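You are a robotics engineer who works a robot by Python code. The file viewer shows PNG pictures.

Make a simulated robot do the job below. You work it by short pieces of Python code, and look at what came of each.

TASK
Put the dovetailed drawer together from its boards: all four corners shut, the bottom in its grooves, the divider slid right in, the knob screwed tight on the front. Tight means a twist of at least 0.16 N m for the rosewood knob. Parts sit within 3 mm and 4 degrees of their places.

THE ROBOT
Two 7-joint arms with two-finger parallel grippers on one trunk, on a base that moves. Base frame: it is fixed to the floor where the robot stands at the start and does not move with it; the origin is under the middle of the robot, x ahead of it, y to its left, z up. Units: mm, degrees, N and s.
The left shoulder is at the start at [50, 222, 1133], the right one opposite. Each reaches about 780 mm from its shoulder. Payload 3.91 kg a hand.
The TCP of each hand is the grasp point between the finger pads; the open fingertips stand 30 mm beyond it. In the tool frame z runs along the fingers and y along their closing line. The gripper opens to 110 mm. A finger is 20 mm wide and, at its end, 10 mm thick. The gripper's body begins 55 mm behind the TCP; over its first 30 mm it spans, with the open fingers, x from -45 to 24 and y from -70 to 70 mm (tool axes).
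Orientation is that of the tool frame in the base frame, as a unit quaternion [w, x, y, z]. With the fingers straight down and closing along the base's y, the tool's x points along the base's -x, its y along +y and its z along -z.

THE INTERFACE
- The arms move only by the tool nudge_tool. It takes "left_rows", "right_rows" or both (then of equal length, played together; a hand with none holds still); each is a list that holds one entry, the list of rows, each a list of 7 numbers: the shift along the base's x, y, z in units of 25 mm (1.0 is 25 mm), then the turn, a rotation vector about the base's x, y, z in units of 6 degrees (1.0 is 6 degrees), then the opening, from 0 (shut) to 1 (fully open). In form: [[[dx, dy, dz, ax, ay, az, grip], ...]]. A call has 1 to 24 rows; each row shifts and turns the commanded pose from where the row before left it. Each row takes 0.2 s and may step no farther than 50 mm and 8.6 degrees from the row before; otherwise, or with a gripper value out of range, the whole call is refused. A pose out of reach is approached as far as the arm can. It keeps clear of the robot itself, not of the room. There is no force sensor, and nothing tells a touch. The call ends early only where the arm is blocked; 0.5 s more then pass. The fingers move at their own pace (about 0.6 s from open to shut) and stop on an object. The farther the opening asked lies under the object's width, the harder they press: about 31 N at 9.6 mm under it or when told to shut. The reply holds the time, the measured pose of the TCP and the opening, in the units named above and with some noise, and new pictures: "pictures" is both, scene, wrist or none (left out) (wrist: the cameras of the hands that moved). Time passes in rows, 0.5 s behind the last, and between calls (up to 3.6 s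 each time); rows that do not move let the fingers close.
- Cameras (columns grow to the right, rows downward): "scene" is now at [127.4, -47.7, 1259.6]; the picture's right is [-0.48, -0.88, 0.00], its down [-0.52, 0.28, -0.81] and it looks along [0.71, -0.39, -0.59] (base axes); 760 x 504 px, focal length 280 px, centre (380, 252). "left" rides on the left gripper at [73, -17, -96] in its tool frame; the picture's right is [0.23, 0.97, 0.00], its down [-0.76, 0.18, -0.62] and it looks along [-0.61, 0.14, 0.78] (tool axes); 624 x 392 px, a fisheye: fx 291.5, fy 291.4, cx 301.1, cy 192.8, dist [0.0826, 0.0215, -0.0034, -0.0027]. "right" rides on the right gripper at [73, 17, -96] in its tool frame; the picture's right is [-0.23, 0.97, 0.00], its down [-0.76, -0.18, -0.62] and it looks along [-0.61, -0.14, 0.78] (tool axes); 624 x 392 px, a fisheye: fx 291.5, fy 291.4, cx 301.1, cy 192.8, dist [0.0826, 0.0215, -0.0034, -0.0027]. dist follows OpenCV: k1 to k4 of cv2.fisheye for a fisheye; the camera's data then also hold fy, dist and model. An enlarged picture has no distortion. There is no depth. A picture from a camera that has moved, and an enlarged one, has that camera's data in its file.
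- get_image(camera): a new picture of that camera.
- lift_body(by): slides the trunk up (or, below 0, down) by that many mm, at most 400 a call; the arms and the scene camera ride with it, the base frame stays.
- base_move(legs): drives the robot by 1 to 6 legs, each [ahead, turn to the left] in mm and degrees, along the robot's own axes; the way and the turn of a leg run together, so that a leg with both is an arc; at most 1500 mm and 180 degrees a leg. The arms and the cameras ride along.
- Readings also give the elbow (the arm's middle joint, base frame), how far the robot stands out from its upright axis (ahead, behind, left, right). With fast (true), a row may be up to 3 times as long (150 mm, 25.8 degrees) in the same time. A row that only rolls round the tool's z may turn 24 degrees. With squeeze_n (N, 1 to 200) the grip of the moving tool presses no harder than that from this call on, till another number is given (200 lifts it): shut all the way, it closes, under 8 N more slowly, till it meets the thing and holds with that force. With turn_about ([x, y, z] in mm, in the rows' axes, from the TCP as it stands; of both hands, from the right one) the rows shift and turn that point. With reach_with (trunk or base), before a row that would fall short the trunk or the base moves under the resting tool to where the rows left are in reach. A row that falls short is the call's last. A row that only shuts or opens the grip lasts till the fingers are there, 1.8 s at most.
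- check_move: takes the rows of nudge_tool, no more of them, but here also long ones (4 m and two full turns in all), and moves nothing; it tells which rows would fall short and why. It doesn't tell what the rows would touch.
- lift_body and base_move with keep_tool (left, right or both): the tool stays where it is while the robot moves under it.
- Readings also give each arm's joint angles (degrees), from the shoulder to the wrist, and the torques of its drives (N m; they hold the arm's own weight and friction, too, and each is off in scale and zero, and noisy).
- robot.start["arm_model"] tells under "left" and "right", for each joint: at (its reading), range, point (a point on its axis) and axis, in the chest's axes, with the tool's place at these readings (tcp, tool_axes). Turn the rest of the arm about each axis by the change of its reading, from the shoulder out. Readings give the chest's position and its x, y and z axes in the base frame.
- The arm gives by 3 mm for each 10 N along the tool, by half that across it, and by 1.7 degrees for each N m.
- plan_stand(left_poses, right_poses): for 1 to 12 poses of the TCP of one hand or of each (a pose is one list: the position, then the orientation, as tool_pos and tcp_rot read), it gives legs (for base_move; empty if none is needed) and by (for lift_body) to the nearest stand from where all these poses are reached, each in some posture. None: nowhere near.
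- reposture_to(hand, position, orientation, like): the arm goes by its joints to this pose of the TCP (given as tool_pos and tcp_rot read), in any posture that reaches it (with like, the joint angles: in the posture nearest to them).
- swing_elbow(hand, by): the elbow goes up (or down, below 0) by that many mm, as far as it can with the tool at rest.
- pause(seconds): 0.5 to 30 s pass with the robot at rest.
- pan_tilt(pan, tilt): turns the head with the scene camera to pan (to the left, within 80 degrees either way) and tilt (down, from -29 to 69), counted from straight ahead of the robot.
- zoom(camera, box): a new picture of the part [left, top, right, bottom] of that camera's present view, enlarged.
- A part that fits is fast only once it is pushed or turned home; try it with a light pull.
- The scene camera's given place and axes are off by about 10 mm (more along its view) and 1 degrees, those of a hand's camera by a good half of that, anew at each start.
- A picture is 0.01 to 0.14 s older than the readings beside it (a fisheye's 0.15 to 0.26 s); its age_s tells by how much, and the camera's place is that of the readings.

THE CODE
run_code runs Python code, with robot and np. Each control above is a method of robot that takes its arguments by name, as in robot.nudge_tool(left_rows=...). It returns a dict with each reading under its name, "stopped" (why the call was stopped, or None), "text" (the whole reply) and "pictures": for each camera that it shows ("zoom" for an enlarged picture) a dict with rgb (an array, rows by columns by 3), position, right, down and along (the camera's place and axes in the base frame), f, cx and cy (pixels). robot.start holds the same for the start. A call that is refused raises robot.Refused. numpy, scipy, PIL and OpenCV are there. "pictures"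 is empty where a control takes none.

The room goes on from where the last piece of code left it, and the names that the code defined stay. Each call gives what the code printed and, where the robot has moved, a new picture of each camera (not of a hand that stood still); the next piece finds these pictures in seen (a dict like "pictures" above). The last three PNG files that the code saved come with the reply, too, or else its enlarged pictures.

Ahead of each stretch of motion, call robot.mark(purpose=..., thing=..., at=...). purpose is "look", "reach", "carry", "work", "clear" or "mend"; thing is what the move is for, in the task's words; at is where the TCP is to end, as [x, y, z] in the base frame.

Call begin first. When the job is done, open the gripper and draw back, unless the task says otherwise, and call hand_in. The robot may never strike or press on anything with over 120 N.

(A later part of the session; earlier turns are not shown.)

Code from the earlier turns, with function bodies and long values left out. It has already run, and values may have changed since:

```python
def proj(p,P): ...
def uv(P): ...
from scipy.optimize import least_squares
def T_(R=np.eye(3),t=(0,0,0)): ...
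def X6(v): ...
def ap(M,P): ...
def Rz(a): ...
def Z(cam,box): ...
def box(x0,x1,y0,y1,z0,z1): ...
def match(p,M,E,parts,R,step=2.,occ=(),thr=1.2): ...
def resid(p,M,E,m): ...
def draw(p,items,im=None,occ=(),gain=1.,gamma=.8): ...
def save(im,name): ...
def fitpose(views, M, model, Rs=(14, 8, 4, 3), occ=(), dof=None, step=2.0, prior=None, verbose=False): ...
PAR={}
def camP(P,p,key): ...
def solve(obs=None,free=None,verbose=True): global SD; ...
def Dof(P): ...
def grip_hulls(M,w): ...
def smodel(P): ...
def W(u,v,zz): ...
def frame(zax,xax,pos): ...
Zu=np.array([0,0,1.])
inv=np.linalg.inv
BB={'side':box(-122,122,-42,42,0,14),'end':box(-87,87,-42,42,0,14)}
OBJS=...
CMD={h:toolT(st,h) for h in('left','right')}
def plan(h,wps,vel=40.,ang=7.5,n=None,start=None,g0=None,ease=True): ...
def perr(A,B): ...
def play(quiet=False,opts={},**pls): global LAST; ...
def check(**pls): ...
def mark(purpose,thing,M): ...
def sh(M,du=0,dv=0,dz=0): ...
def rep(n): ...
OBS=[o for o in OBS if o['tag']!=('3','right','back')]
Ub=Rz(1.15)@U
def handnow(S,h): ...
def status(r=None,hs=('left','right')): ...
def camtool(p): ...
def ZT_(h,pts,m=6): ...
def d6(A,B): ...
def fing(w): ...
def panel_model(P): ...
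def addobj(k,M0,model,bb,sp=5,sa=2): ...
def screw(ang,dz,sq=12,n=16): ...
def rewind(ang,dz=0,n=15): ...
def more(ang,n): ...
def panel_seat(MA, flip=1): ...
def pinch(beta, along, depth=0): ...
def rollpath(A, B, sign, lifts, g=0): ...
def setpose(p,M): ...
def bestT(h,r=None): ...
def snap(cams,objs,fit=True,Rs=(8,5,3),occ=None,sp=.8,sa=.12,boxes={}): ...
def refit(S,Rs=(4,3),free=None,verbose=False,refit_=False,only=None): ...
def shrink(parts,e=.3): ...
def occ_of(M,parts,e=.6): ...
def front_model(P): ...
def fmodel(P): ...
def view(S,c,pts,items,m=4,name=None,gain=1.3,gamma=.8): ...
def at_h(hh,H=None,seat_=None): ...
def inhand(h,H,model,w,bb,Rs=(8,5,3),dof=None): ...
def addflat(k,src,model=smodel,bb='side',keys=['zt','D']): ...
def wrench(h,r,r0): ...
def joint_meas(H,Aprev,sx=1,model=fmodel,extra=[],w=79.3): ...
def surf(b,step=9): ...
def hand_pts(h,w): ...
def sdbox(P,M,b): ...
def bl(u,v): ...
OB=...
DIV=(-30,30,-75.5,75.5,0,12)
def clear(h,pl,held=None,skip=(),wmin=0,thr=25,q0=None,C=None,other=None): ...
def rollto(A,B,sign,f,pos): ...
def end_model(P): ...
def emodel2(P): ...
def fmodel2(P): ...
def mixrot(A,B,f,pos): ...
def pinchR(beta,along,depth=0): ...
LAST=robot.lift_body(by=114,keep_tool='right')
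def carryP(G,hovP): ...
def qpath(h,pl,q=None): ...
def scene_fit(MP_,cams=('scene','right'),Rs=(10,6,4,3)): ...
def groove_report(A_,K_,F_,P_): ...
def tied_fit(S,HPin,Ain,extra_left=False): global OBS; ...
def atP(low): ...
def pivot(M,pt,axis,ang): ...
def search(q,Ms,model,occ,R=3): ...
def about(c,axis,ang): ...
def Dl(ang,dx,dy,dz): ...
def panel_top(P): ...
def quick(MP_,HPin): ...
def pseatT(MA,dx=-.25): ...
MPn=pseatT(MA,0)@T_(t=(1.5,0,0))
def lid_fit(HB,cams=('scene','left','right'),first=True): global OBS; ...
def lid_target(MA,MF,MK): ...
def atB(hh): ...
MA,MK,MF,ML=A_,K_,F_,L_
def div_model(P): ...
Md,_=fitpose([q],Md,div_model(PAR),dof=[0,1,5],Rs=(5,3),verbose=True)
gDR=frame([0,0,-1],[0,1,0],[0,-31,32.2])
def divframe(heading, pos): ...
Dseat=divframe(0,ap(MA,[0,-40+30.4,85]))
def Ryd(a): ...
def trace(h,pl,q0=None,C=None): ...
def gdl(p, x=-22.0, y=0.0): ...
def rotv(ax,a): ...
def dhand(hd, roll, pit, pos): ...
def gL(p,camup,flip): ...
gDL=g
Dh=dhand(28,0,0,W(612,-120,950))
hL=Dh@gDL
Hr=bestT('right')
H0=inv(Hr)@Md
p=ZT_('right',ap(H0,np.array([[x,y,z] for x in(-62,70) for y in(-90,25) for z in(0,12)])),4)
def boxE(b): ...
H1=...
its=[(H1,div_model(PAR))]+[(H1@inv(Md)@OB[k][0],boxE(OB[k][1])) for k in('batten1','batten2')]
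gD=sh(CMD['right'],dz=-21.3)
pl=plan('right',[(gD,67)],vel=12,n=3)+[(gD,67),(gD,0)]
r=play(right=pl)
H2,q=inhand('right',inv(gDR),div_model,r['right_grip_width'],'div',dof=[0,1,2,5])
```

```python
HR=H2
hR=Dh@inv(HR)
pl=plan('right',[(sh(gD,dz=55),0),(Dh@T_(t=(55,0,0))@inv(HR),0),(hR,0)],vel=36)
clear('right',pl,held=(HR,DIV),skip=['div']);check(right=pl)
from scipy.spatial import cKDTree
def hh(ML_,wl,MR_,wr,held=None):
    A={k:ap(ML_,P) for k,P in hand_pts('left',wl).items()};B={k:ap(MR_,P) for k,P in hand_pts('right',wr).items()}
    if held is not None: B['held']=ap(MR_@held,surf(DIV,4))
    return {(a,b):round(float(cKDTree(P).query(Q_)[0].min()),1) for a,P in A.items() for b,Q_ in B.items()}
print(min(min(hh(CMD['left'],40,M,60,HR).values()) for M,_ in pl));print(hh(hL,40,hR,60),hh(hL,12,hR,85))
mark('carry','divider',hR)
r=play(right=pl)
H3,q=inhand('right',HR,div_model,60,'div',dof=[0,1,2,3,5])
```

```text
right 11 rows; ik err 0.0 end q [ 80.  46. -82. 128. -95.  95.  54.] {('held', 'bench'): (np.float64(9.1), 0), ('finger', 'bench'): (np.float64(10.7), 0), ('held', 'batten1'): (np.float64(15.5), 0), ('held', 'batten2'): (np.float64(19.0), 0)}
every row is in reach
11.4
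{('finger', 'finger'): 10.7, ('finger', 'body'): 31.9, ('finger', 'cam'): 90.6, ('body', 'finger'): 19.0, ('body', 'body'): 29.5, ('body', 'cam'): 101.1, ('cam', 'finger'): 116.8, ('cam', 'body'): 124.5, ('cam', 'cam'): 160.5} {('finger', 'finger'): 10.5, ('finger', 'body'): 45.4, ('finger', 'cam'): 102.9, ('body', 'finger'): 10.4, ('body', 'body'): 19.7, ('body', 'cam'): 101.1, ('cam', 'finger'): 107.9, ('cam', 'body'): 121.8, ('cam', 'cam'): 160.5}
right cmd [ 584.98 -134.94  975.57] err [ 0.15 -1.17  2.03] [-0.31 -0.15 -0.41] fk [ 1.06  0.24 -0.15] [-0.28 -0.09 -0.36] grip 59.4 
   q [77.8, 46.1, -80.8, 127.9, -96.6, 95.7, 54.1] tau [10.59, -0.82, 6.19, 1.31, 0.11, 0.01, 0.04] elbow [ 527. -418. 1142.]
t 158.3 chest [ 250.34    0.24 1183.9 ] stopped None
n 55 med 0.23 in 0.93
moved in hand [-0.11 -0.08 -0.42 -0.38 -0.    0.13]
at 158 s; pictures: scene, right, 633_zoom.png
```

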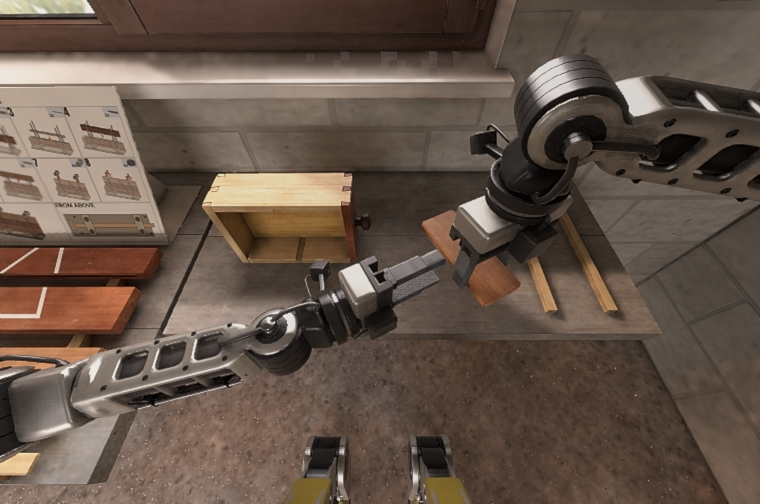

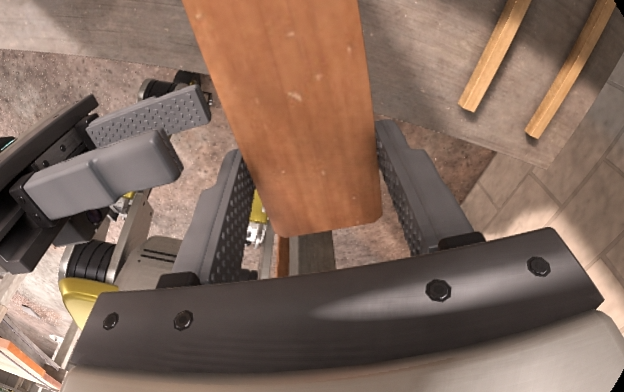

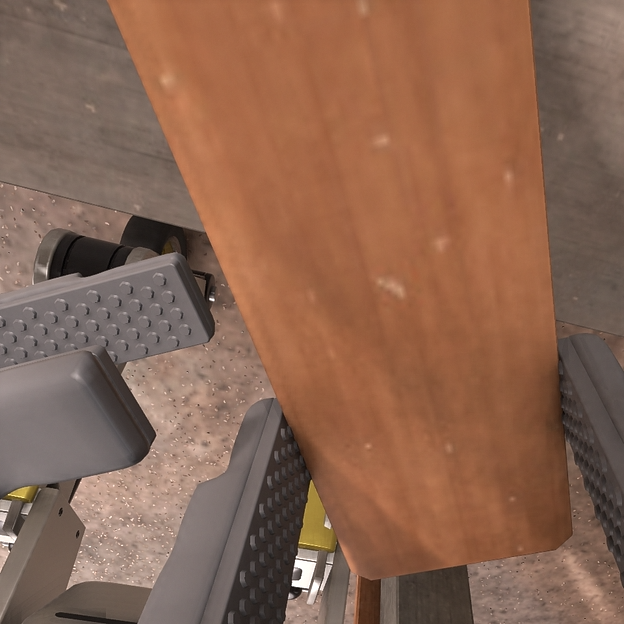

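```python
H0=inv(bestT('left'))@bestT('right')@H3
pf=robot.get_image(camera='left')['pictures']['left'];save(pf['rgb'],'a.png')
pz=ZT_('left',ap(H0,BB['div']),6);qL=camtool(pz)
occL=fing(40)+grip_hulls(inv(bestT('left'))@bestT('right'),60)
HL,ms=fitpose([qL],H0,div_model(PAR),Rs=(8,5,3),occ=occL,verbose=True)
print(d6(H0,HL));print('left TCP in div',inv(HL).round(3))
save(draw(qL,[(HL,div_model(PAR))],occ=occL,gain=1.3),'b.png');save(pz['rgb'],'c.png')
```

```text
n 70 med 0.27 in 0.86
[-9.33  0.4  -0.5   0.19 -0.99 -0.05]
left TCP in div [[ -0.     0.03   1.   -68.97]
 [  1.    -0.01   0.    -0.14]
 [  0.01   1.    -0.03   9.05]
 [  0.     0.     0.     1.  ]]
at 158 s; pictures: a.png, b.png, c.png
```

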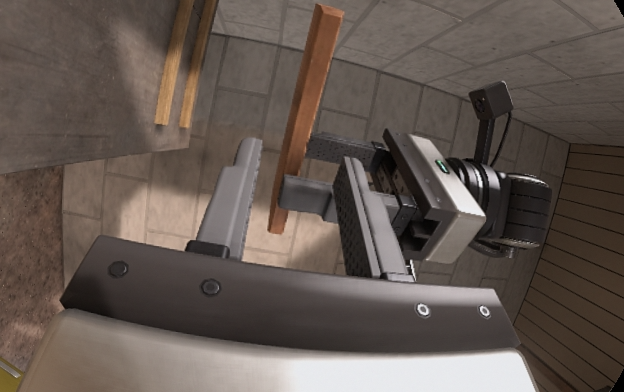

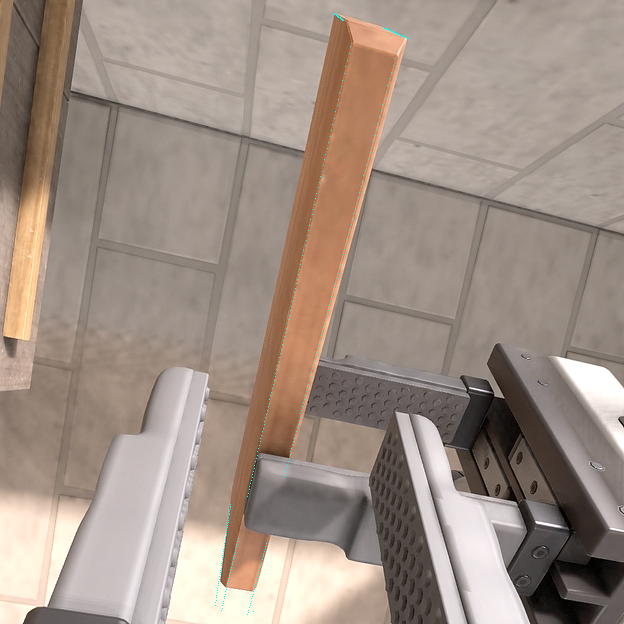

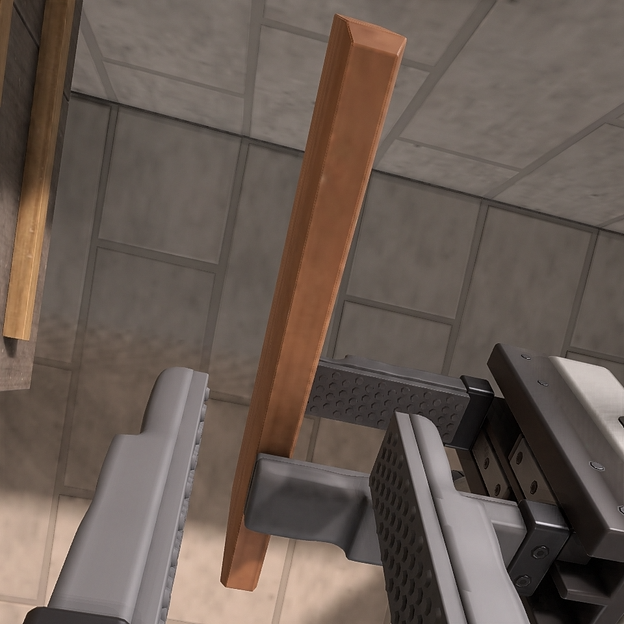

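```python
za=Z('left',[300,0,360,45]);zb=Z('left',[250,200,310,245])
save(np.clip(255*1.3*(za['rgb']/255.)**.8,0,255).astype(np.uint8),'a.png');save(np.clip(255*1.2*(zb['rgb']/255.)**.8,0,255).astype(np.uint8),'b.png')
```

```text
at 158 s; pictures: a.png, b.png
```

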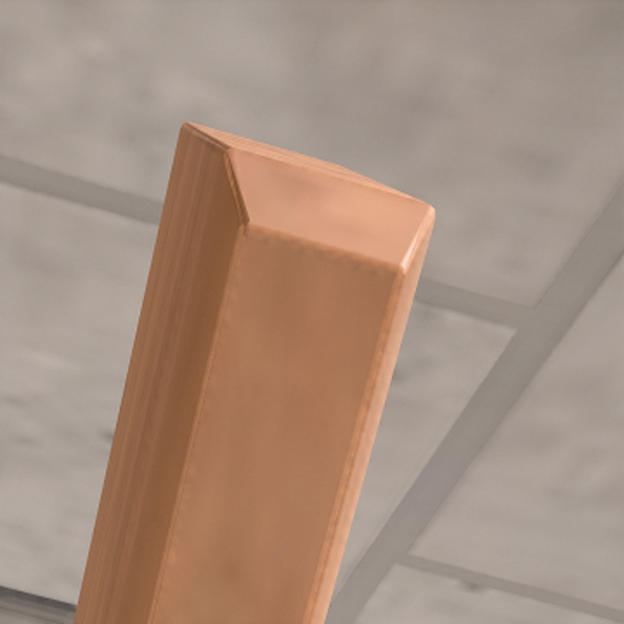

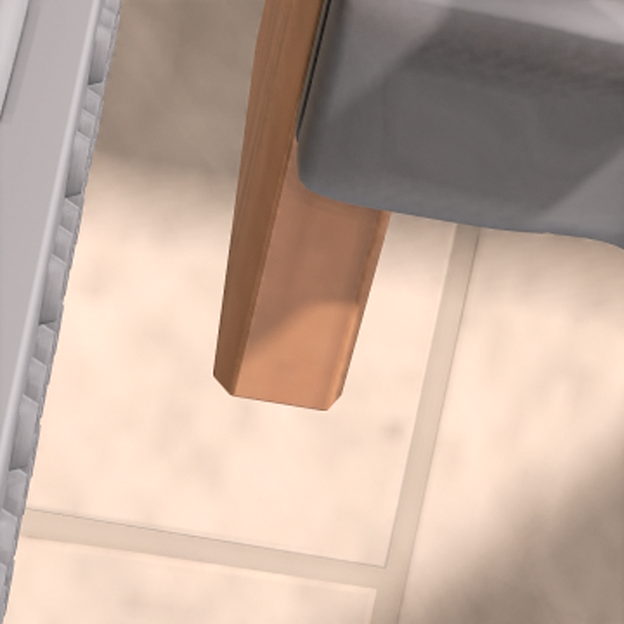

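```python
def div_full(D):
    lx,ly,t,c,cl,ce=D;x,y=lx/2,ly/2;E=[]
    for s in(-1,1):
        for zz in(0,t): E+=[((-x+cl,s*y,zz),(x-cl,s*y,zz)),((s*(x-cl),-y,zz),(s*(x-cl),y,zz))]
        for zz in(c,t-c): E+=[((s*x,-y+ce,zz),(s*x,y-ce,zz))]
        for s2 in(-1,1):
            E+=[((s*x,s2*(y-ce),c),(s*x,s2*(y-ce),t-c)),((s*(x-cl),s2*y,0),(s*(x-cl),s2*y,t))]
            E+=[((s*x,s2*(y-ce),c),(s*(x-cl),s2*y,0)),((s*x,s2*(y-ce),t-c),(s*(x-cl),s2*y,t))]
    return np.array(E,float),[np.vstack([box(-x+cl,x-cl,-y,y,0,t),box(-x,x,-y+ce,y-ce,c,t-c)])]
qa,qb=camtool(za),camtool(zb)
def cpts(D):
    lx,ly,t,c,cl,ce=D;x,y=lx/2,ly/2
    return np.array([[-x,y-ce,c],[-x,y-ce,t-c],[-x+cl,y,0],[-x+cl,y,t],[x-cl,y,0]]),np.array([[-x,-y+ce,c],[-x,-y+ce,t-c],[x-cl,-y,0],[-x+cl,-y,t]])
oa=np.array([[246,229],[403,274],[229,150],[436,209],[186,122]]);ob=np.array([[235,395],[328,411],[214,376],[342,394]])
D0=np.array(PAR['DD'],float)
def f(x):
    M=H0@X6(x[:6]);D=D0+x[6:];A,B=cpts(D)
    return np.r_[(proj(qa,ap(M,A))-oa).ravel()/2,(proj(qb,ap(M,B))-ob).ravel()/2,x[:3]/1.5,x[3:6]/.7,x[6:]/[.2,.4,.2,1,2,1]]
s=least_squares(f,np.zeros(12));print(s.x.round(2),(D0+s.x[6:]).round(2),s.fun.round(1))
DD=D0+s.x[6:];HL=H0@X6(s.x[:6]);print(inv(HL).round(3))
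save(draw(qL,[(HL,div_full(DD))],occ=occL,gain=1.3),'a.png');save(draw(qa,[(HL,div_full(DD))],gain=1.3),'b.png')
```

```text
[ -6.63   3.41   0.24   1.53  -3.37 -16.99  -0.44   0.29   1.92   0.71  26.18   9.6 ] [ 59.76 151.29  13.92   2.71  30.88  12.8 ] [  1.6   1.9  -5.5   0.7  -4.8  -4.3  -9.8  -4.   17.9   4.8  -3.1   2.4   5.9   6.3  -7.8  -6.2   5.7  -3.8  -4.4   2.3   0.2   2.2  -4.8 -24.3  -2.2   0.7   9.6   0.7
  13.1   9.6]
[[ -0.29   0.07   0.95 -67.25]
 [  0.96   0.03   0.29 -23.65]
 [ -0.01   1.    -0.07  11.6 ]
 [  0.     0.     0.     1.  ]]
at 158 s; pictures: a.png, b.png
```

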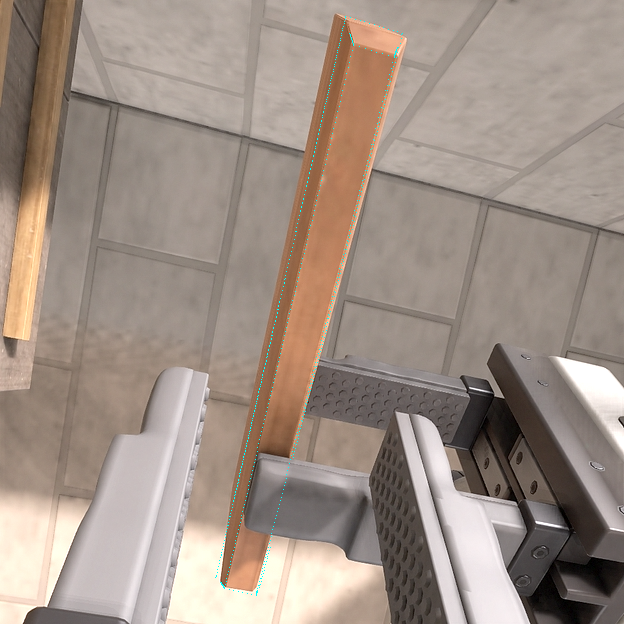

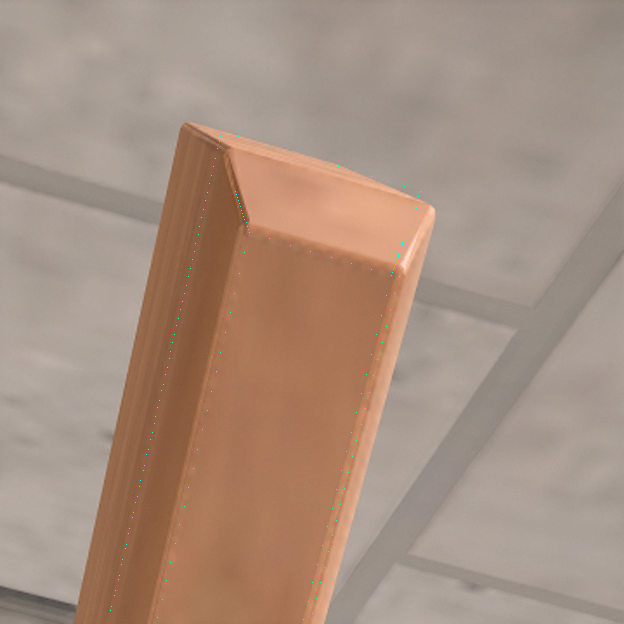

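```python
def cpts(D):
    lx,ly,t,c,cl,ce=D;x,y=lx/2,ly/2
    return np.array([[-x,y-ce,c],[-x,y-ce,t-c],[-x+cl,y,0],[-x+cl,y,t],[x-cl,y,0]]),np.array([[-x,-y+ce,c],[-x,-y+ce,t-c],[-x+cl,-y,0],[-x+cl,-y,t]])
s=least_squares(f,np.zeros(12),loss='soft_l1');print(s.x.round(2),(D0+s.x[6:]).round(2),s.fun.round(1))
DD=D0+s.x[6:];HL=H0@X6(s.x[:6]);print(inv(HL).round(3))
save(draw(qL,[(HL,div_full(DD))],occ=occL,gain=1.3),'a.png');save(draw(qa,[(HL,div_full(DD))],gain=1.3),'b.png')
```

```text
[ 0.8   0.32  0.26  0.46 -0.15  0.09 -0.01  0.01 -0.24 -0.43  0.45 -0.21] [ 60.19 151.01  11.76   1.57   5.15   2.99] [ 0.3  0.2 -0.  -0.1 -0.8 -0.4  0.4  0.2 -0.2  0.1 -0.8  0.1  0.1 -0.2  1.  -0.6 -0.1  0.7  0.5  0.2  0.2  0.7 -0.2  0.1 -0.   0.  -1.2 -0.4  0.2 -0.2]
[[  0.     0.01   1.   -79.22]
 [  1.    -0.    -0.     0.15]
 [ -0.     1.    -0.01   7.3 ]
 [  0.     0.     0.     1.  ]]
at 158 s; pictures: a.png, b.png
```

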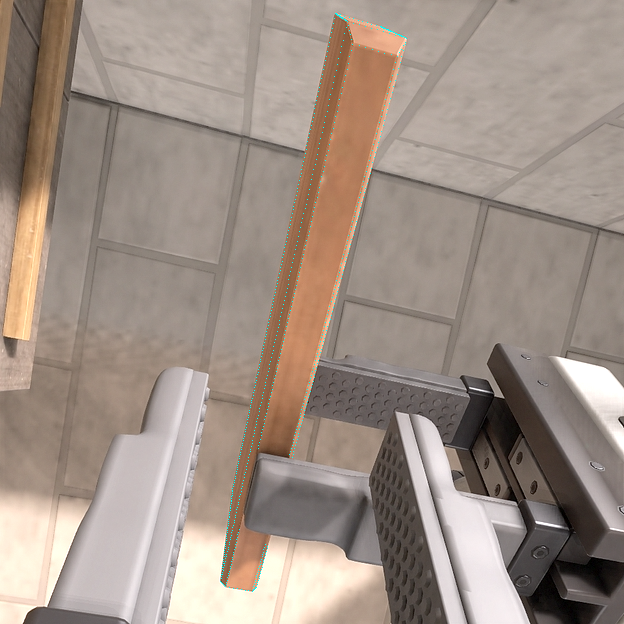

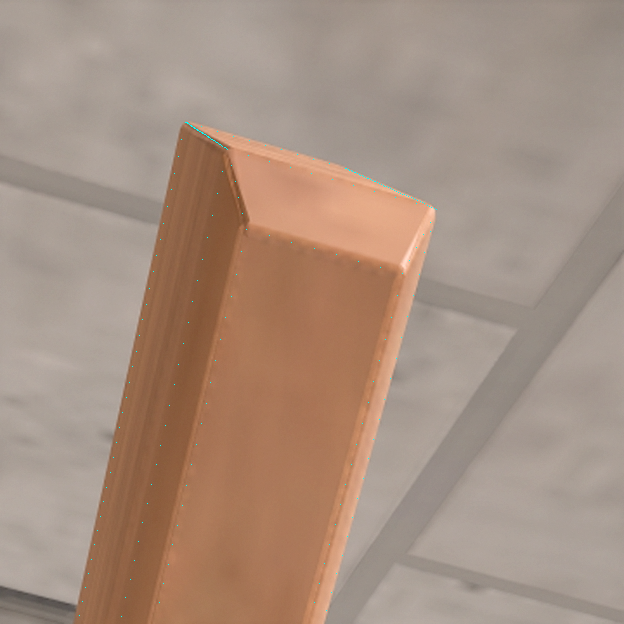

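```python
DD=np.array([60.2,151.0,11.9,1.55,5.1,3.0])
def div2(P=None): return div_full(DD)
hL=bestT('left')@HL@gDL
print(perr(hL,Dh@gDL))
pl=plan('left',[(hL,30)],vel=20)
print(len(pl));check(left=pl)
mark('reach','divider',hL)
r=play(left=pl+[(hL,30),(hL,0)])
status(r)
```

```text
(array([ 1.59, -0.79, -0.06]), array([-0.38, -0.25, -0.15]))
5
every row is in reach
left cmd [ 602.88 -101.58  949.94] err [-1.29  0.   -0.44] [ 0.05  0.18 -0.05] fk [-0.07  0.62  0.43] [-0.01  0.26 -0.  ] grip 11.4 
   q [30.7, 26.7, -77.7, 113.1, -45.0, -16.4, -9.7] tau [5.49, -1.77, 5.6, 8.09, -0.31, 0.16, -0.09] elbow [436. 346. 950.]
t 160.2 chest [ 250.39    0.37 1183.9 ] stopped None
left cmd [ 602.88 -101.58  949.94] err [-1.29  0.   -0.44] [ 0.05  0.18 -0.05] fk [-0.07  0.62  0.43] [-0.01  0.26 -0.  ] grip 11.4 
   q [30.7, 26.7, -77.7, 113.1, -45.0, -16.4, -9.7] tau [5.49, -1.77, 5.6, 8.09, -0.31, 0.16, -0.09] elbow [436. 346. 950.]
right cmd [ 584.98 -134.94  975.57] err [ 0.32 -1.31  2.33] [-0.15 -0.21 -0.29] fk [1.2  0.02 0.28] [-0.22 -0.06 -0.26] grip 59.4 
   q [77.8, 46.2, -80.7, 127.9, -96.5, 95.7, 53.9] tau [10.57, 0.0, 5.64, 1.05, 0.0, 0.03, 0.08] elbow [ 527. -418. 1142.]
t 160.2 chest [ 250.39    0.37 1183.9 ] stopped None
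at 160 s; pictures: scene, left
```

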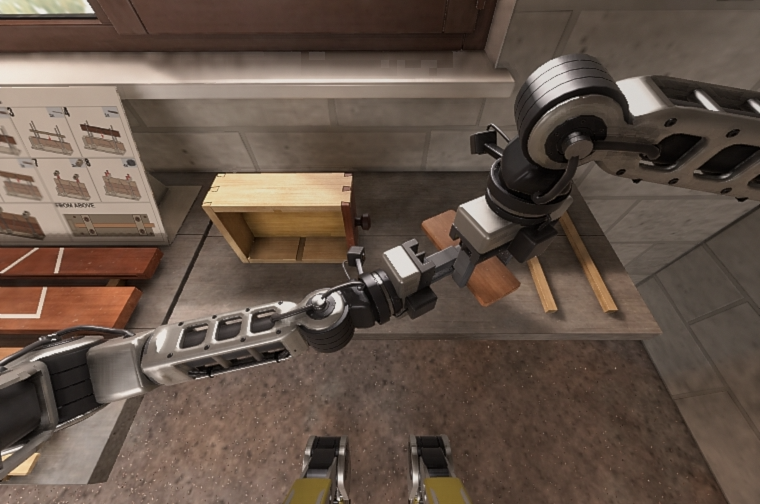

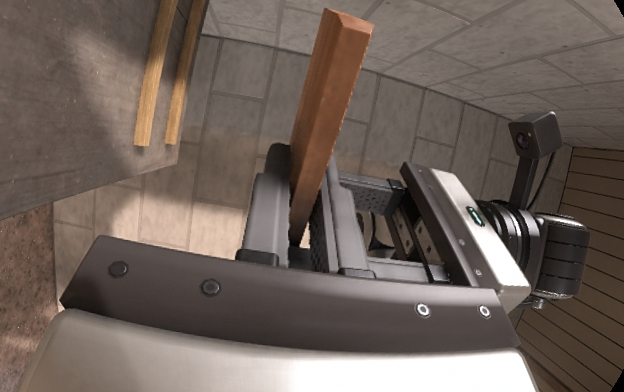

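```python
R0=CMD['right'];R1=sh(R0,du=12,dz=52)
pl=[(R0,80),(sh(R0,dz=10),80),(sh(R0,du=2,dz=32),80),(R1,80)]
check(right=pl)
mark('clear','divider',R1)
r=play(right=pl)
HL2,qL=inhand('left',inv(gDL),div2,11.4,'div',Rs=(10,6,3),dof=[0,1,2,5])
print(inv(HL2).round(3))
save(draw(qL,[(HL2,div2())],occ=fing(11.4),gain=1.3),'a.png')
```

```text
every row is in reach
right cmd [ 596.98 -134.94 1027.57] err [ 0.16 -0.53 -0.57] [-0.21 -0.1  -0.41] fk [ 1.56 -0.43 -0.31] [-0.17 -0.1  -0.39] grip 80.2 
   q [83.5, 45.0, -75.6, 125.0, -88.3, 100.8, 52.9] tau [10.84, -1.18, 5.77, 0.55, 0.06, 0.11, 0.07] elbow [ 534. -412. 1165.]
t 161.7 chest [ 250.43    0.28 1183.9 ] stopped None
n 115 med 0.42 in 0.83
moved in hand [ 0.14 -0.28  0.23  0.    0.   -0.18]
[[ -0.     0.     1.   -22.14]
 [  1.     0.     0.     0.22]
 [  0.     1.     0.     5.77]
 [  0.     0.     0.     1.  ]]
at 162 s; pictures: scene, right, a.png
```

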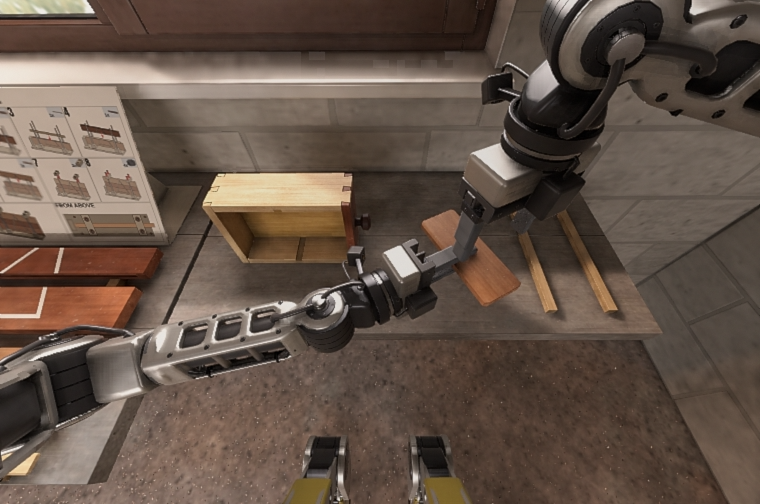

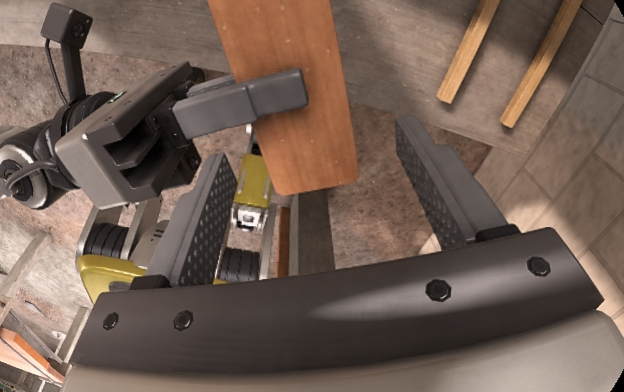

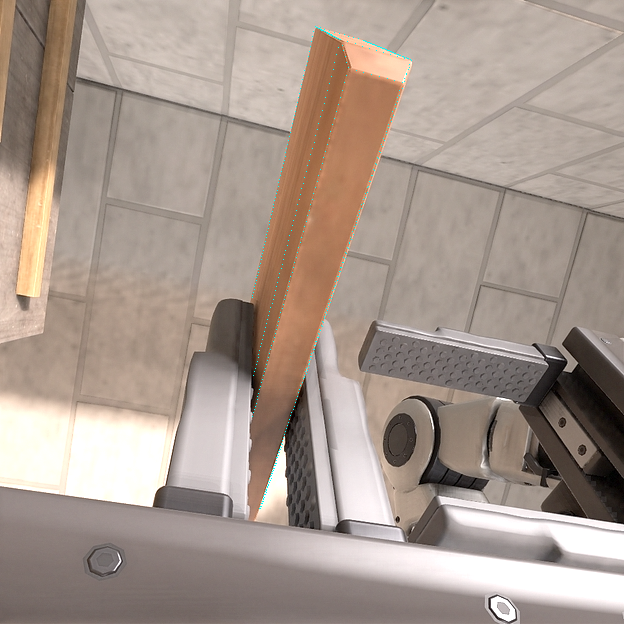

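```python
for k in('A31','K31','F31','L31','P26'): print(k,OBJS[k][1].__name__,OBJS[k][2],OBJS[k][3])
print('Dseat in A',(inv(MA)@Dseat).round(3))
ins0=sh(Dseat@inv(HL2),du=-72)
pC=plan('left',[(mixrot(CMD['left'],ins0,.5,W(588,40,918)),0),(sh(ins0,du=-15),0),(ins0,0)],ang=7.8)
st0=frame(-Zu,Rz(35)@Ub,W(741,105,997))
pS=plan('right',[(R1,80),(sh(st0,du=-25,dv=-50,dz=30),10),(st0,0)][1:],n=len(pC)-2)
pS=[(R1,80)]*2+pS
clear('left',pC,held=(HL2,DIV),skip=['div'],thr=60);clear('right',pS,skip=['div'],thr=40)
def hh2(ML_,wl,MR_,wr):
    A=np.vstack([ap(ML_,P) for P in hand_pts('left',wl).values()]+[ap(ML_@HL2,surf(DIV,4))]);B=np.vstack([ap(MR_,P) for P in hand_pts('right',wr).values()])
    return cKDTree(A).query(B)[0].min().round()
print([hh2(a[0],12,b[0],b[1]) for a,b in zip(pC,pS)]);print(hh2(Dseat@inv(HL2),40,sh(st0,dz=-20),0))
check(left=pC,right=pS)
Q,E,m,s=trace('left',pC);print(E,m.round(),s,Q[::3].round().astype(int).tolist())
Q,E,m,s=trace('right',pS);print(E,m.round(),s,Q[::3].round().astype(int).tolist())
```

```text
A31 smodel side []
K31 emodel2 end []
F31 fmodel2 end []
L31 smodel side []
P26 panel_model panel []
Dseat in A [[-0.   0.   1.  -6. ]
 [ 1.  -0.   0.  -9.6]
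 [-0.   1.  -0.  85. ]
 [ 0.   0.   0.   1. ]]
left 16 rows; ik err 0.0 end q [ 28.  46. -93. 113. -66. -81. -68.] {('held', 'bench'): (np.float64(9.8), 15), ('held', 'A'): (np.float64(11.6), 15), ('held', 'B'): (np.float64(11.9), 15), ('held', 'front'): (np.float64(28.3), 7), ('body', 'bench'): (np.float64(40.3), 15)}
right 16 rows; ik err 0.0 end q [ 90. -10. -90.  52. -90.  90.  27.] {('finger', 'B'): (np.float64(17.6), 15), ('finger', 'front'): (np.float64(26.3), 14), ('finger', 'panel'): (np.float64(28.0), 15)}
[np.float64(31.0), np.float64(38.0), np.float64(45.0), np.float64(49.0), np.float64(56.0), np.float64(63.0), np.float64(66.0), np.float64(67.0), np.float64(69.0), np.float64(72.0), np.float64(76.0), np.float64(82.0), np.float64(86.0), np.float64(87.0), np.float64(87.0), np.float64(78.0)]
51.0
every row is in reach
5.941429026383637e-13 [ 92.  50.  52.  13.  97.  33. 104.] 7.516240783005578 [[31, 27, -78, 113, -45, -16, -10], [37, 35, -87, 122, -40, -34, -23], [37, 41, -93, 130, -42, -51, -40], [33, 45, -95, 130, -49, -65, -53], [29, 47, -94, 124, -59, -75, -62], [26, 46, -93, 114, -67, -82, -68]]
4.1309368310034625e-13 [ 77.  13.  55.  19.  76.  14. 119.] 7.260774409394017 [[84, 45, -76, 125, -88, 101, 53], [86, 43, -79, 123, -87, 99, 53], [90, 31, -83, 110, -88, 96, 50], [92, 18, -86, 95, -88, 94, 45], [93, 5, -89, 76, -87, 92, 37], [92, -8, -92, 55, -87, 89, 28]]
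at 162 s; pictures: scene
```

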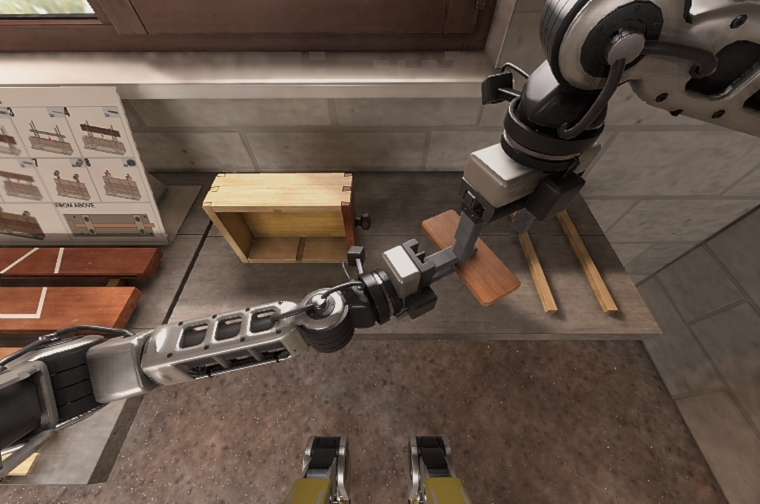

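```python
mark('carry','divider',ins0)
r=play(left=pC,right=pS)
Z('scene',[190,130,400,290])
```

```text
left cmd [637.03 175.35 864.58] err [-1.99  0.53 -1.38] [0.11 0.01 0.34] fk [-1.03 -0.24 -0.88] [ 0.15 -0.04  0.28] grip 11.4 
   q [32.2, 45.7, -98.3, 112.8, -63.9, -84.7, -66.8] tau [4.3, 1.43, 4.71, 5.74, -1.12, -0.28, -0.09] elbow [407. 428. 992.]
right cmd [741. 105. 997.] err [0.52 0.72 0.9 ] [-0.02  0.26 -0.29] fk [ 0.6  -0.59 -0.06] [-0.06  0.38 -0.29] grip 0.0 
   q [87.2, -10.2, -83.4, 51.2, -96.3, 94.0, 26.7] tau [15.48, -0.73, 4.86, 1.08, -0.06, -0.04, 0.06] elbow [ 591. -137. 1168.]
t 165.4 chest [ 249.6    -0.54 1182.1 ] stopped None
at 165 s; pictures: scene, right, left, 649_zoom.png
```

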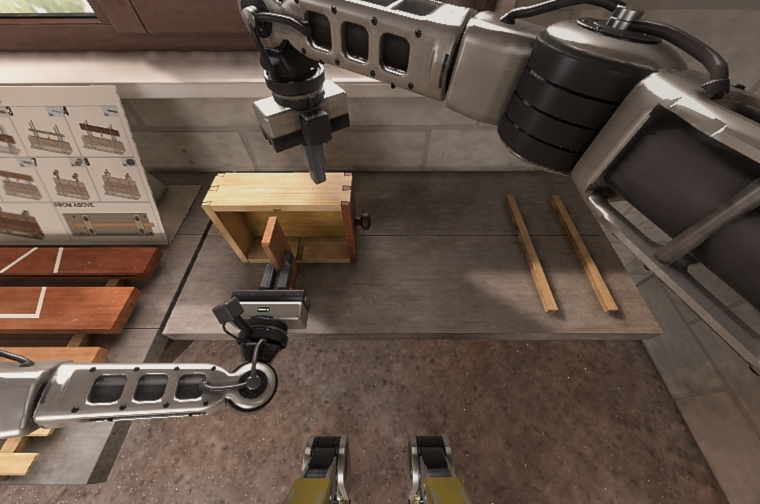

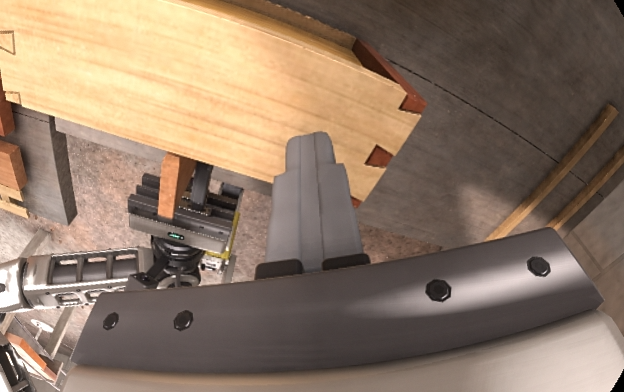

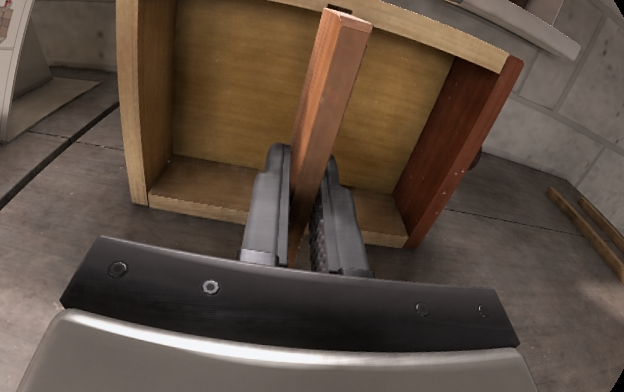

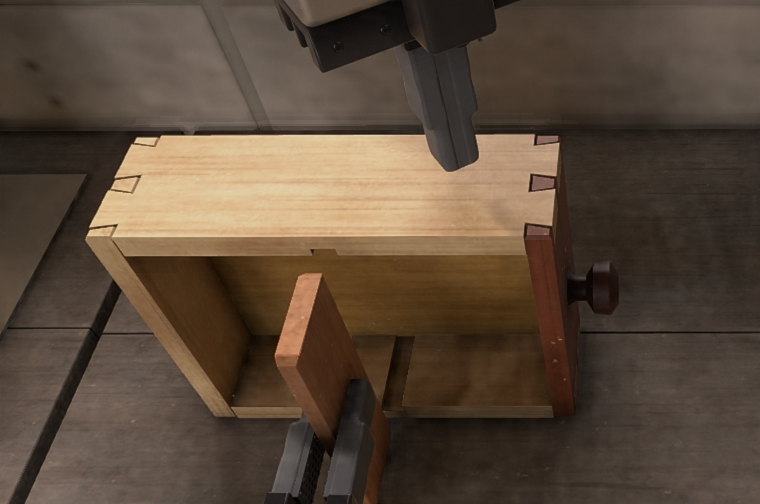

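```python
def meas(tag,Dg,Rs=(8,5,3),show_=True):
    fA=addobj('A'+tag,MA,smodel,'side');fK=addobj('K'+tag,MK,emodel2,'end');fF=addobj('F'+tag,MF,fmodel2,'end');fL=addobj('L'+tag,ML,smodel,'side');fD=addobj('D'+tag,Dg,div2,'div',sp=3,sa=.7)
    occ=occ_of(MA,smodel(PAR)[1],.3)+occ_of(MK,emodel2(PAR)[1],.3)+occ_of(MF,fmodel2(PAR)[1],.3)+occ_of(ML,smodel(PAR)[1],.3)+occ_of(MPn,panel_model(PAR)[1],.3)+occ_of(Dg,div2()[1],.3)
    ks=[k+tag for k in 'AKFLD']
    S=snap(['scene','left','right'],{'scene':ks,'left':ks,'right':['L'+tag,'D'+tag]},occ=occ,Rs=Rs,fit=False)
    return S,ks,(fA,fK,fF,fL,fD)
print(Dof(PAR))
```

```text
{'L': np.float64(240.42820729105145), 'W': np.float64(79.90227910863227), 'T': np.float64(13.929732709893536), 'Ls': np.float64(211.87487869240334), 'a0': np.float64(7.319852115179832), 'a1': np.float64(4.977820075101218), 'b0': np.float64(30.221353425974527), 'b1': np.float64(32.596785522285614), 'g0': np.float64(20.534082267037405), 'g1': np.float64(27.461315577473748), 'gl': np.float64(223.6722463514555), 'hw': np.float64(13.1967665029005), 'hd': np.float64(5.023114949840033)}
at 165 s; pictures: none, as the robot has not moved
```

```python
def meas(tag,Dg,cams=('scene','left','right')):
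    ks=[k+tag for k in 'AKFLD']
    fs=[addobj(ks[0],MA,smodel,'side'),addobj(ks[1],MK,emodel2,'end'),addobj(ks[2],MF,fmodel2,'end'),addobj(ks[3],ML,smodel,'side'),addobj(ks[4],Dg,div2,'div',sp=1.5,sa=.5)]
    S=snap(list(cams),{'scene':ks,'left':ks,'right':[ks[3],ks[4]]},fit=False)
    hands=S['occ'];n=S['n']
    def oc(skip): 
        o=list(hands)+occ_of(MPn,panel_model(PAR)[1],.3)
        for k in ks:
            if k!=skip: o+=occ_of(OBJS[k][0](PAR),OBJS[k][1](PAR)[1],.6)
        return o
    free=ks+[n+c for c in cams]
    for R in (9,6,4,3,3):
        for key,p in S.items():
            if isinstance(key,tuple):
                c,k=key;f_,m_,b_,kk=OBJS[k];q_=camP(PAR,p,n+c)
                m=match(q_,f_(PAR),*m_(PAR),R,2.,oc(k));tg=(n,c,k)
                OBS[:]=[o for o in OBS if o['tag']!=tg]
                if len(m['I'])<6: continue
                OBS.append(dict(tag=tg,keys=[n+c,k],c=max(1.2,R/3),w=min(1.,40/len(m['I']))*2,f=(lambda P,p=p,c=c,f_=f_,E=m_(PAR)[0],m=m:resid(camP(P,p,n+c),f_(P),E,m)),m=m))
        solve(obs=[o for o in OBS if o['tag'][0]==n],free=free,verbose=False)
    rep(n);Ms=[f_(PAR) for f_ in fs]
    for k in free: print(k,PAR[k].round(2),'+-',SD[k].round(2))
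    return S,Ms
def gaps(A,L,D):
    # leading / trailing corners of the divider in the frames of the two sides
    lo=ap(inv(A)@D,np.array([[30.1,-75.5,5.95],[-30.1,-75.5,5.95]]));hi=ap(inv(L)@D,np.array([[30.1,75.5,5.95],[-30.1,75.5,5.95]]))
    print('lower end in A (x off, y, z-9):',(lo-[0,0,8.9]).round(2).tolist());print('upper end in B:',(hi-[0,0,8.9]).round(2).tolist())
    print('B x axis',uv(L[:3,0]).round(3),'A x',uv(A[:3,0]).round(3),'B in A',(inv(A)@L)[:3,3].round(2))
S,Ms=meas('40',bestT('left')@HL2)
gaps(Ms[0],Ms[3],Ms[4])
def its_(Ms): return [(Ms[0],smodel(PAR)),(Ms[1],emodel2(PAR)),(Ms[2],fmodel2(PAR)),(Ms[3],smodel(PAR)),(Ms[4],div2(),(255,0,255))]
view(S,'scene',np.vstack([ap(Ms[0],BB['side']),ap(Ms[3],BB['side']),ap(Ms[4],BB['div'])]),its_(Ms),name='a.png')
view(S,'left',np.vstack([ap(Ms[0],BB['side']),ap(Ms[3],BB['side'])]),its_(Ms),name='b.png')
view(S,'right',np.vstack([ap(Ms[3],BB['side']),ap(Ms[4],BB['div'])]),its_(Ms),name='c.png');
```

```text
('32', 'scene', 'A40') 214 med 0.26 in 0.89
('32', 'scene', 'K40') 74 med 0.13 in 0.91
('32', 'scene', 'F40') 256 med 0.37 in 0.84
('32', 'scene', 'L40') 298 med 0.22 in 0.96
('32', 'scene', 'D40') 132 med 0.29 in 0.86
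('32', 'left', 'A40') 98 med 0.14 in 0.94
('32', 'left', 'K40') 76 med 0.26 in 0.91
('32', 'left', 'F40') 122 med 0.25 in 0.92
('32', 'left', 'L40') 107 med 0.32 in 0.98
('32', 'left', 'D40') 105 med 0.5 in 0.79
('32', 'right', 'L40') 210 med 0.17 in 0.97
('32', 'right', 'D40') 64 med 0.61 in 0.94
A40 [ 1.74  0.12 -0.8  -0.04 -0.05  0.08] +- [0.53 0.53 0.49 0.16 0.11 0.11]
K40 [ 1.1   0.06  1.73  0.34 -0.02  0.39] +- [0.71 0.61 0.54 0.12 0.17 0.24]
F40 [-0.98  0.07 -1.45 -0.02 -0.27 -0.15] +- [0.5  0.51 0.5  0.1  0.08 0.12]
L40 [-1.19 -0.02  0.43  0.11 -0.02 -0.07] +- [0.48 0.46 0.47 0.12 0.07 0.08]
D40 [ 0.48 -0.79 -0.74  0.08 -0.04 -0.06] +- [0.48 0.46 0.48 0.07 0.08 0.09]
32scene [ 0.74 -0.01 -0.47 -0.02  0.11 -0.01] +- [0.57 0.59 0.48 0.06 0.06 0.07]
32left [-0.82 -0.6  -0.27  0.04 -0.06 -0.09] +- [0.45 0.47 0.48 0.07 0.07 0.07]
32right [ 0.36  0.15 -0.74  0.06  0.12  0.06] +- [0.46 0.46 0.47 0.09 0.08 0.07]
lower end in A (x off, y, z-9): [[-4.5, -52.37, -0.45], [-4.31, -112.57, -0.48]]
upper end in B: [[3.65, -52.46, 2.11], [3.53, -112.66, 2.16]]
B x axis [-0.02  1.   -0.  ] A x [ 0.02 -1.    0.  ] B in A [ -0.06   0.01 170.44]
at 165 s; pictures: a.png, b.png, c.png
```

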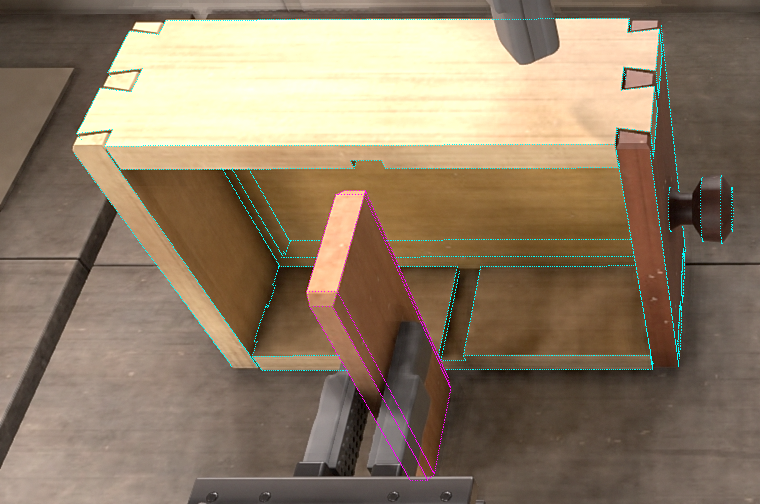

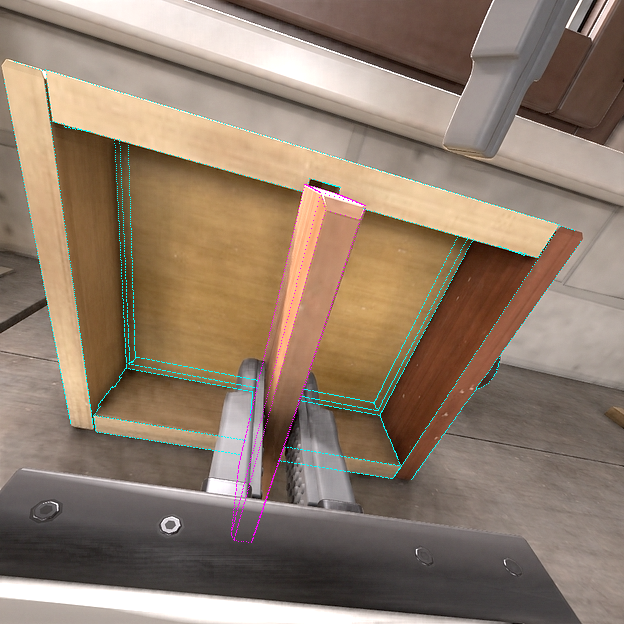

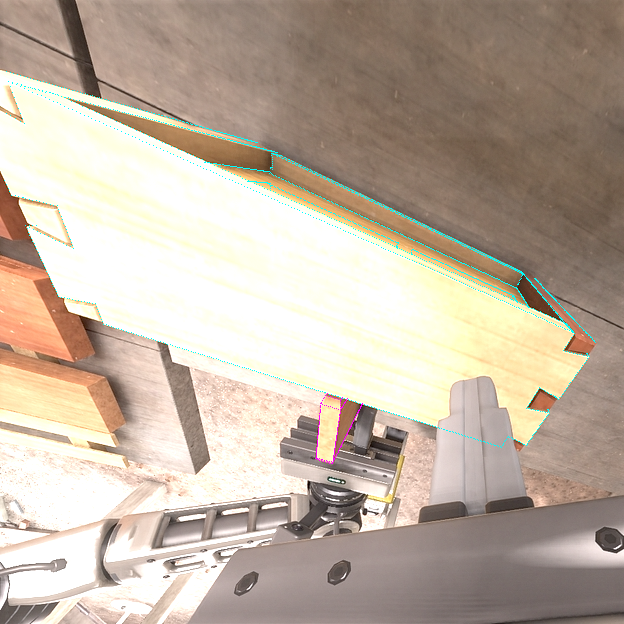

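```python
MA,MK,MF,ML=Ms[:4]
def seat(A,L):
    pa=ap(A,[0,-9.85,8.9]);pl_=ap(L,[0,-9.85,8.9]);y=(pl_-pa)/np.linalg.norm(pl_-pa);x=A[:3,1]+L[:3,1];x-=y*(x@y);x/=np.linalg.norm(x)
    return T_(np.stack([x,y,np.cross(x,y)],1),(pa+pl_)/2)@T_(t=(0,0,-5.95))
Ds=seat(MA,ML);print(d6(Ds,Ms[4]))
HRn=handnow(S,'right');tip=ap(inv(ML)@HRn,np.array([[x,y,30] for x in(-10,10) for y in(-10,10)]));print('tips in B',tip.round(1).tolist())
gap=-tip[:,2].max()
stp=sh(CMD['right'],dz=-(gap+2.5))
tg=Ds@T_(t=(-62.7,0,0))
L1=tg@inv(Ms[4])@CMD['left'];print(perr(L1,CMD['left']),uv(stp[:3,3]))
plL=plan('left',[(L1,0)],n=4);plR=plan('right',[(stp,0)],n=4)
r0=LAST
mark('carry','divider',L1)
r=play(left=plL,right=plR)
S,Ms=meas('41',bestT('left')@HL2)
gaps(Ms[0],Ms[3],Ms[4]);Ds=seat(Ms[0],Ms[3]);print(d6(Ds,Ms[4]))
Z('left',[300,0,380,50]);Z('scene',[255,195,330,275])
```

```text
[-72.68  -1.26  -4.     0.34   0.14   0.04]
tips in B [[-66.9, -14.7, -18.9], [-83.4, -3.4, -18.8], [-55.5, 1.7, -18.9], [-72.0, 13.1, -18.8]]
(array([10.05, -3.72,  1.3 ]), array([-0.34,  0.03, -0.14])) [741.   105.   975.69]
left cmd [647.08 171.63 865.89] err [-0.89  0.54  1.11] [-0.02 -0.12 -0.02] fk [0.02 0.54 0.01] [-0.08 -0.11 -0.18] grip 11.4 
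   q [33.1, 45.2, -97.5, 112.2, -62.9, -83.1, -66.5] tau [4.8, 1.79, 5.11, 5.43, -1.09, -0.25, -0.1] elbow [410. 423. 994.]
right cmd [741.   105.   975.69] err [ 1.14 -0.86  4.31] [ 0.06 -0.1  -0.4 ] fk [2.43 0.3  3.72] [ 0.13 -0.13 -0.28] grip 0.0 
   q [85.5, -9.9, -84.5, 51.7, -97.4, 92.0, 26.9] tau [10.4, -2.25, 2.36, 0.74, 0.45, -0.03, 0.02] elbow [ 592. -143. 1163.]
t 166.5 chest [ 250.66    0.27 1181.6 ] stopped None
('33', 'scene', 'A41') 171 med 0.28 in 0.92
('33', 'scene', 'K41') 53 med 0.11 in 0.96
('33', 'scene', 'F41') 259 med 0.44 in 0.87
('33', 'scene', 'L41') 293 med 0.29 in 0.96
('33', 'scene', 'D41') 130 med 0.41 in 0.9
('33', 'left', 'A41') 77 med 0.17 in 0.96
('33', 'left', 'K41') 55 med 0.12 in 0.96
('33', 'left', 'F41') 93 med 0.13 in 0.91
('33', 'left', 'L41') 101 med 0.33 in 0.99
('33', 'left', 'D41') 101 med 0.53 in 0.78
('33', 'right', 'L41') 166 med 0.21 in 0.95
('33', 'right', 'D41') 57 med 0.61 in 0.93
A41 [-0.84  1.52  0.6   0.12  0.09  0.01] +- [0.53 0.53 0.5  0.26 0.12 0.11]
K41 [ 1.78  1.49 -0.69  0.49 -0.42 -0.35] +- [0.52 0.67 0.72 0.37 0.23 0.3 ]
F41 [ 0.36  1.29  0.77 -0.21 -0.06 -0.08] +- [0.5  0.5  0.49 0.11 0.08 0.12]
L41 [ 0.96  1.02 -0.35 -0.02 -0.    0.07] +- [0.48 0.46 0.47 0.13 0.07 0.08]
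D41 [-0.09 -0.38 -0.66  0.11  0.05 -0.06] +- [0.48 0.46 0.47 0.07 0.09 0.09]
33scene [ 0.85 -0.45  0.41  0.08  0.02 -0.  ] +- [0.57 0.6  0.48 0.07 0.06 0.07]
33left [-0.45 -0.43 -0.76  0.02 -0.03 -0.08] +- [0.45 0.47 0.48 0.07 0.07 0.07]
33right [ 0.11 -0.09 -0.66 -0.03  0.    0.15] +- [0.46 0.46 0.47 0.08 0.08 0.08]
lower end in A (x off, y, z-9): [[0.89, -43.33, 2.0], [0.53, -103.53, 2.04]]
upper end in B: [[-0.6, -43.06, -0.53], [-0.26, -103.26, -0.44]]
B x axis [-0.02  1.   -0.  ] A x [ 0.02 -1.    0.  ] B in A [ -0.46  -0.14 170.19]
[-63.41   1.37   0.57  -0.12  -0.34  -0.1 ]
at 167 s; pictures: scene, right, left, 684_zoom.png, 685_zoom.png, 686_zoom.png
```

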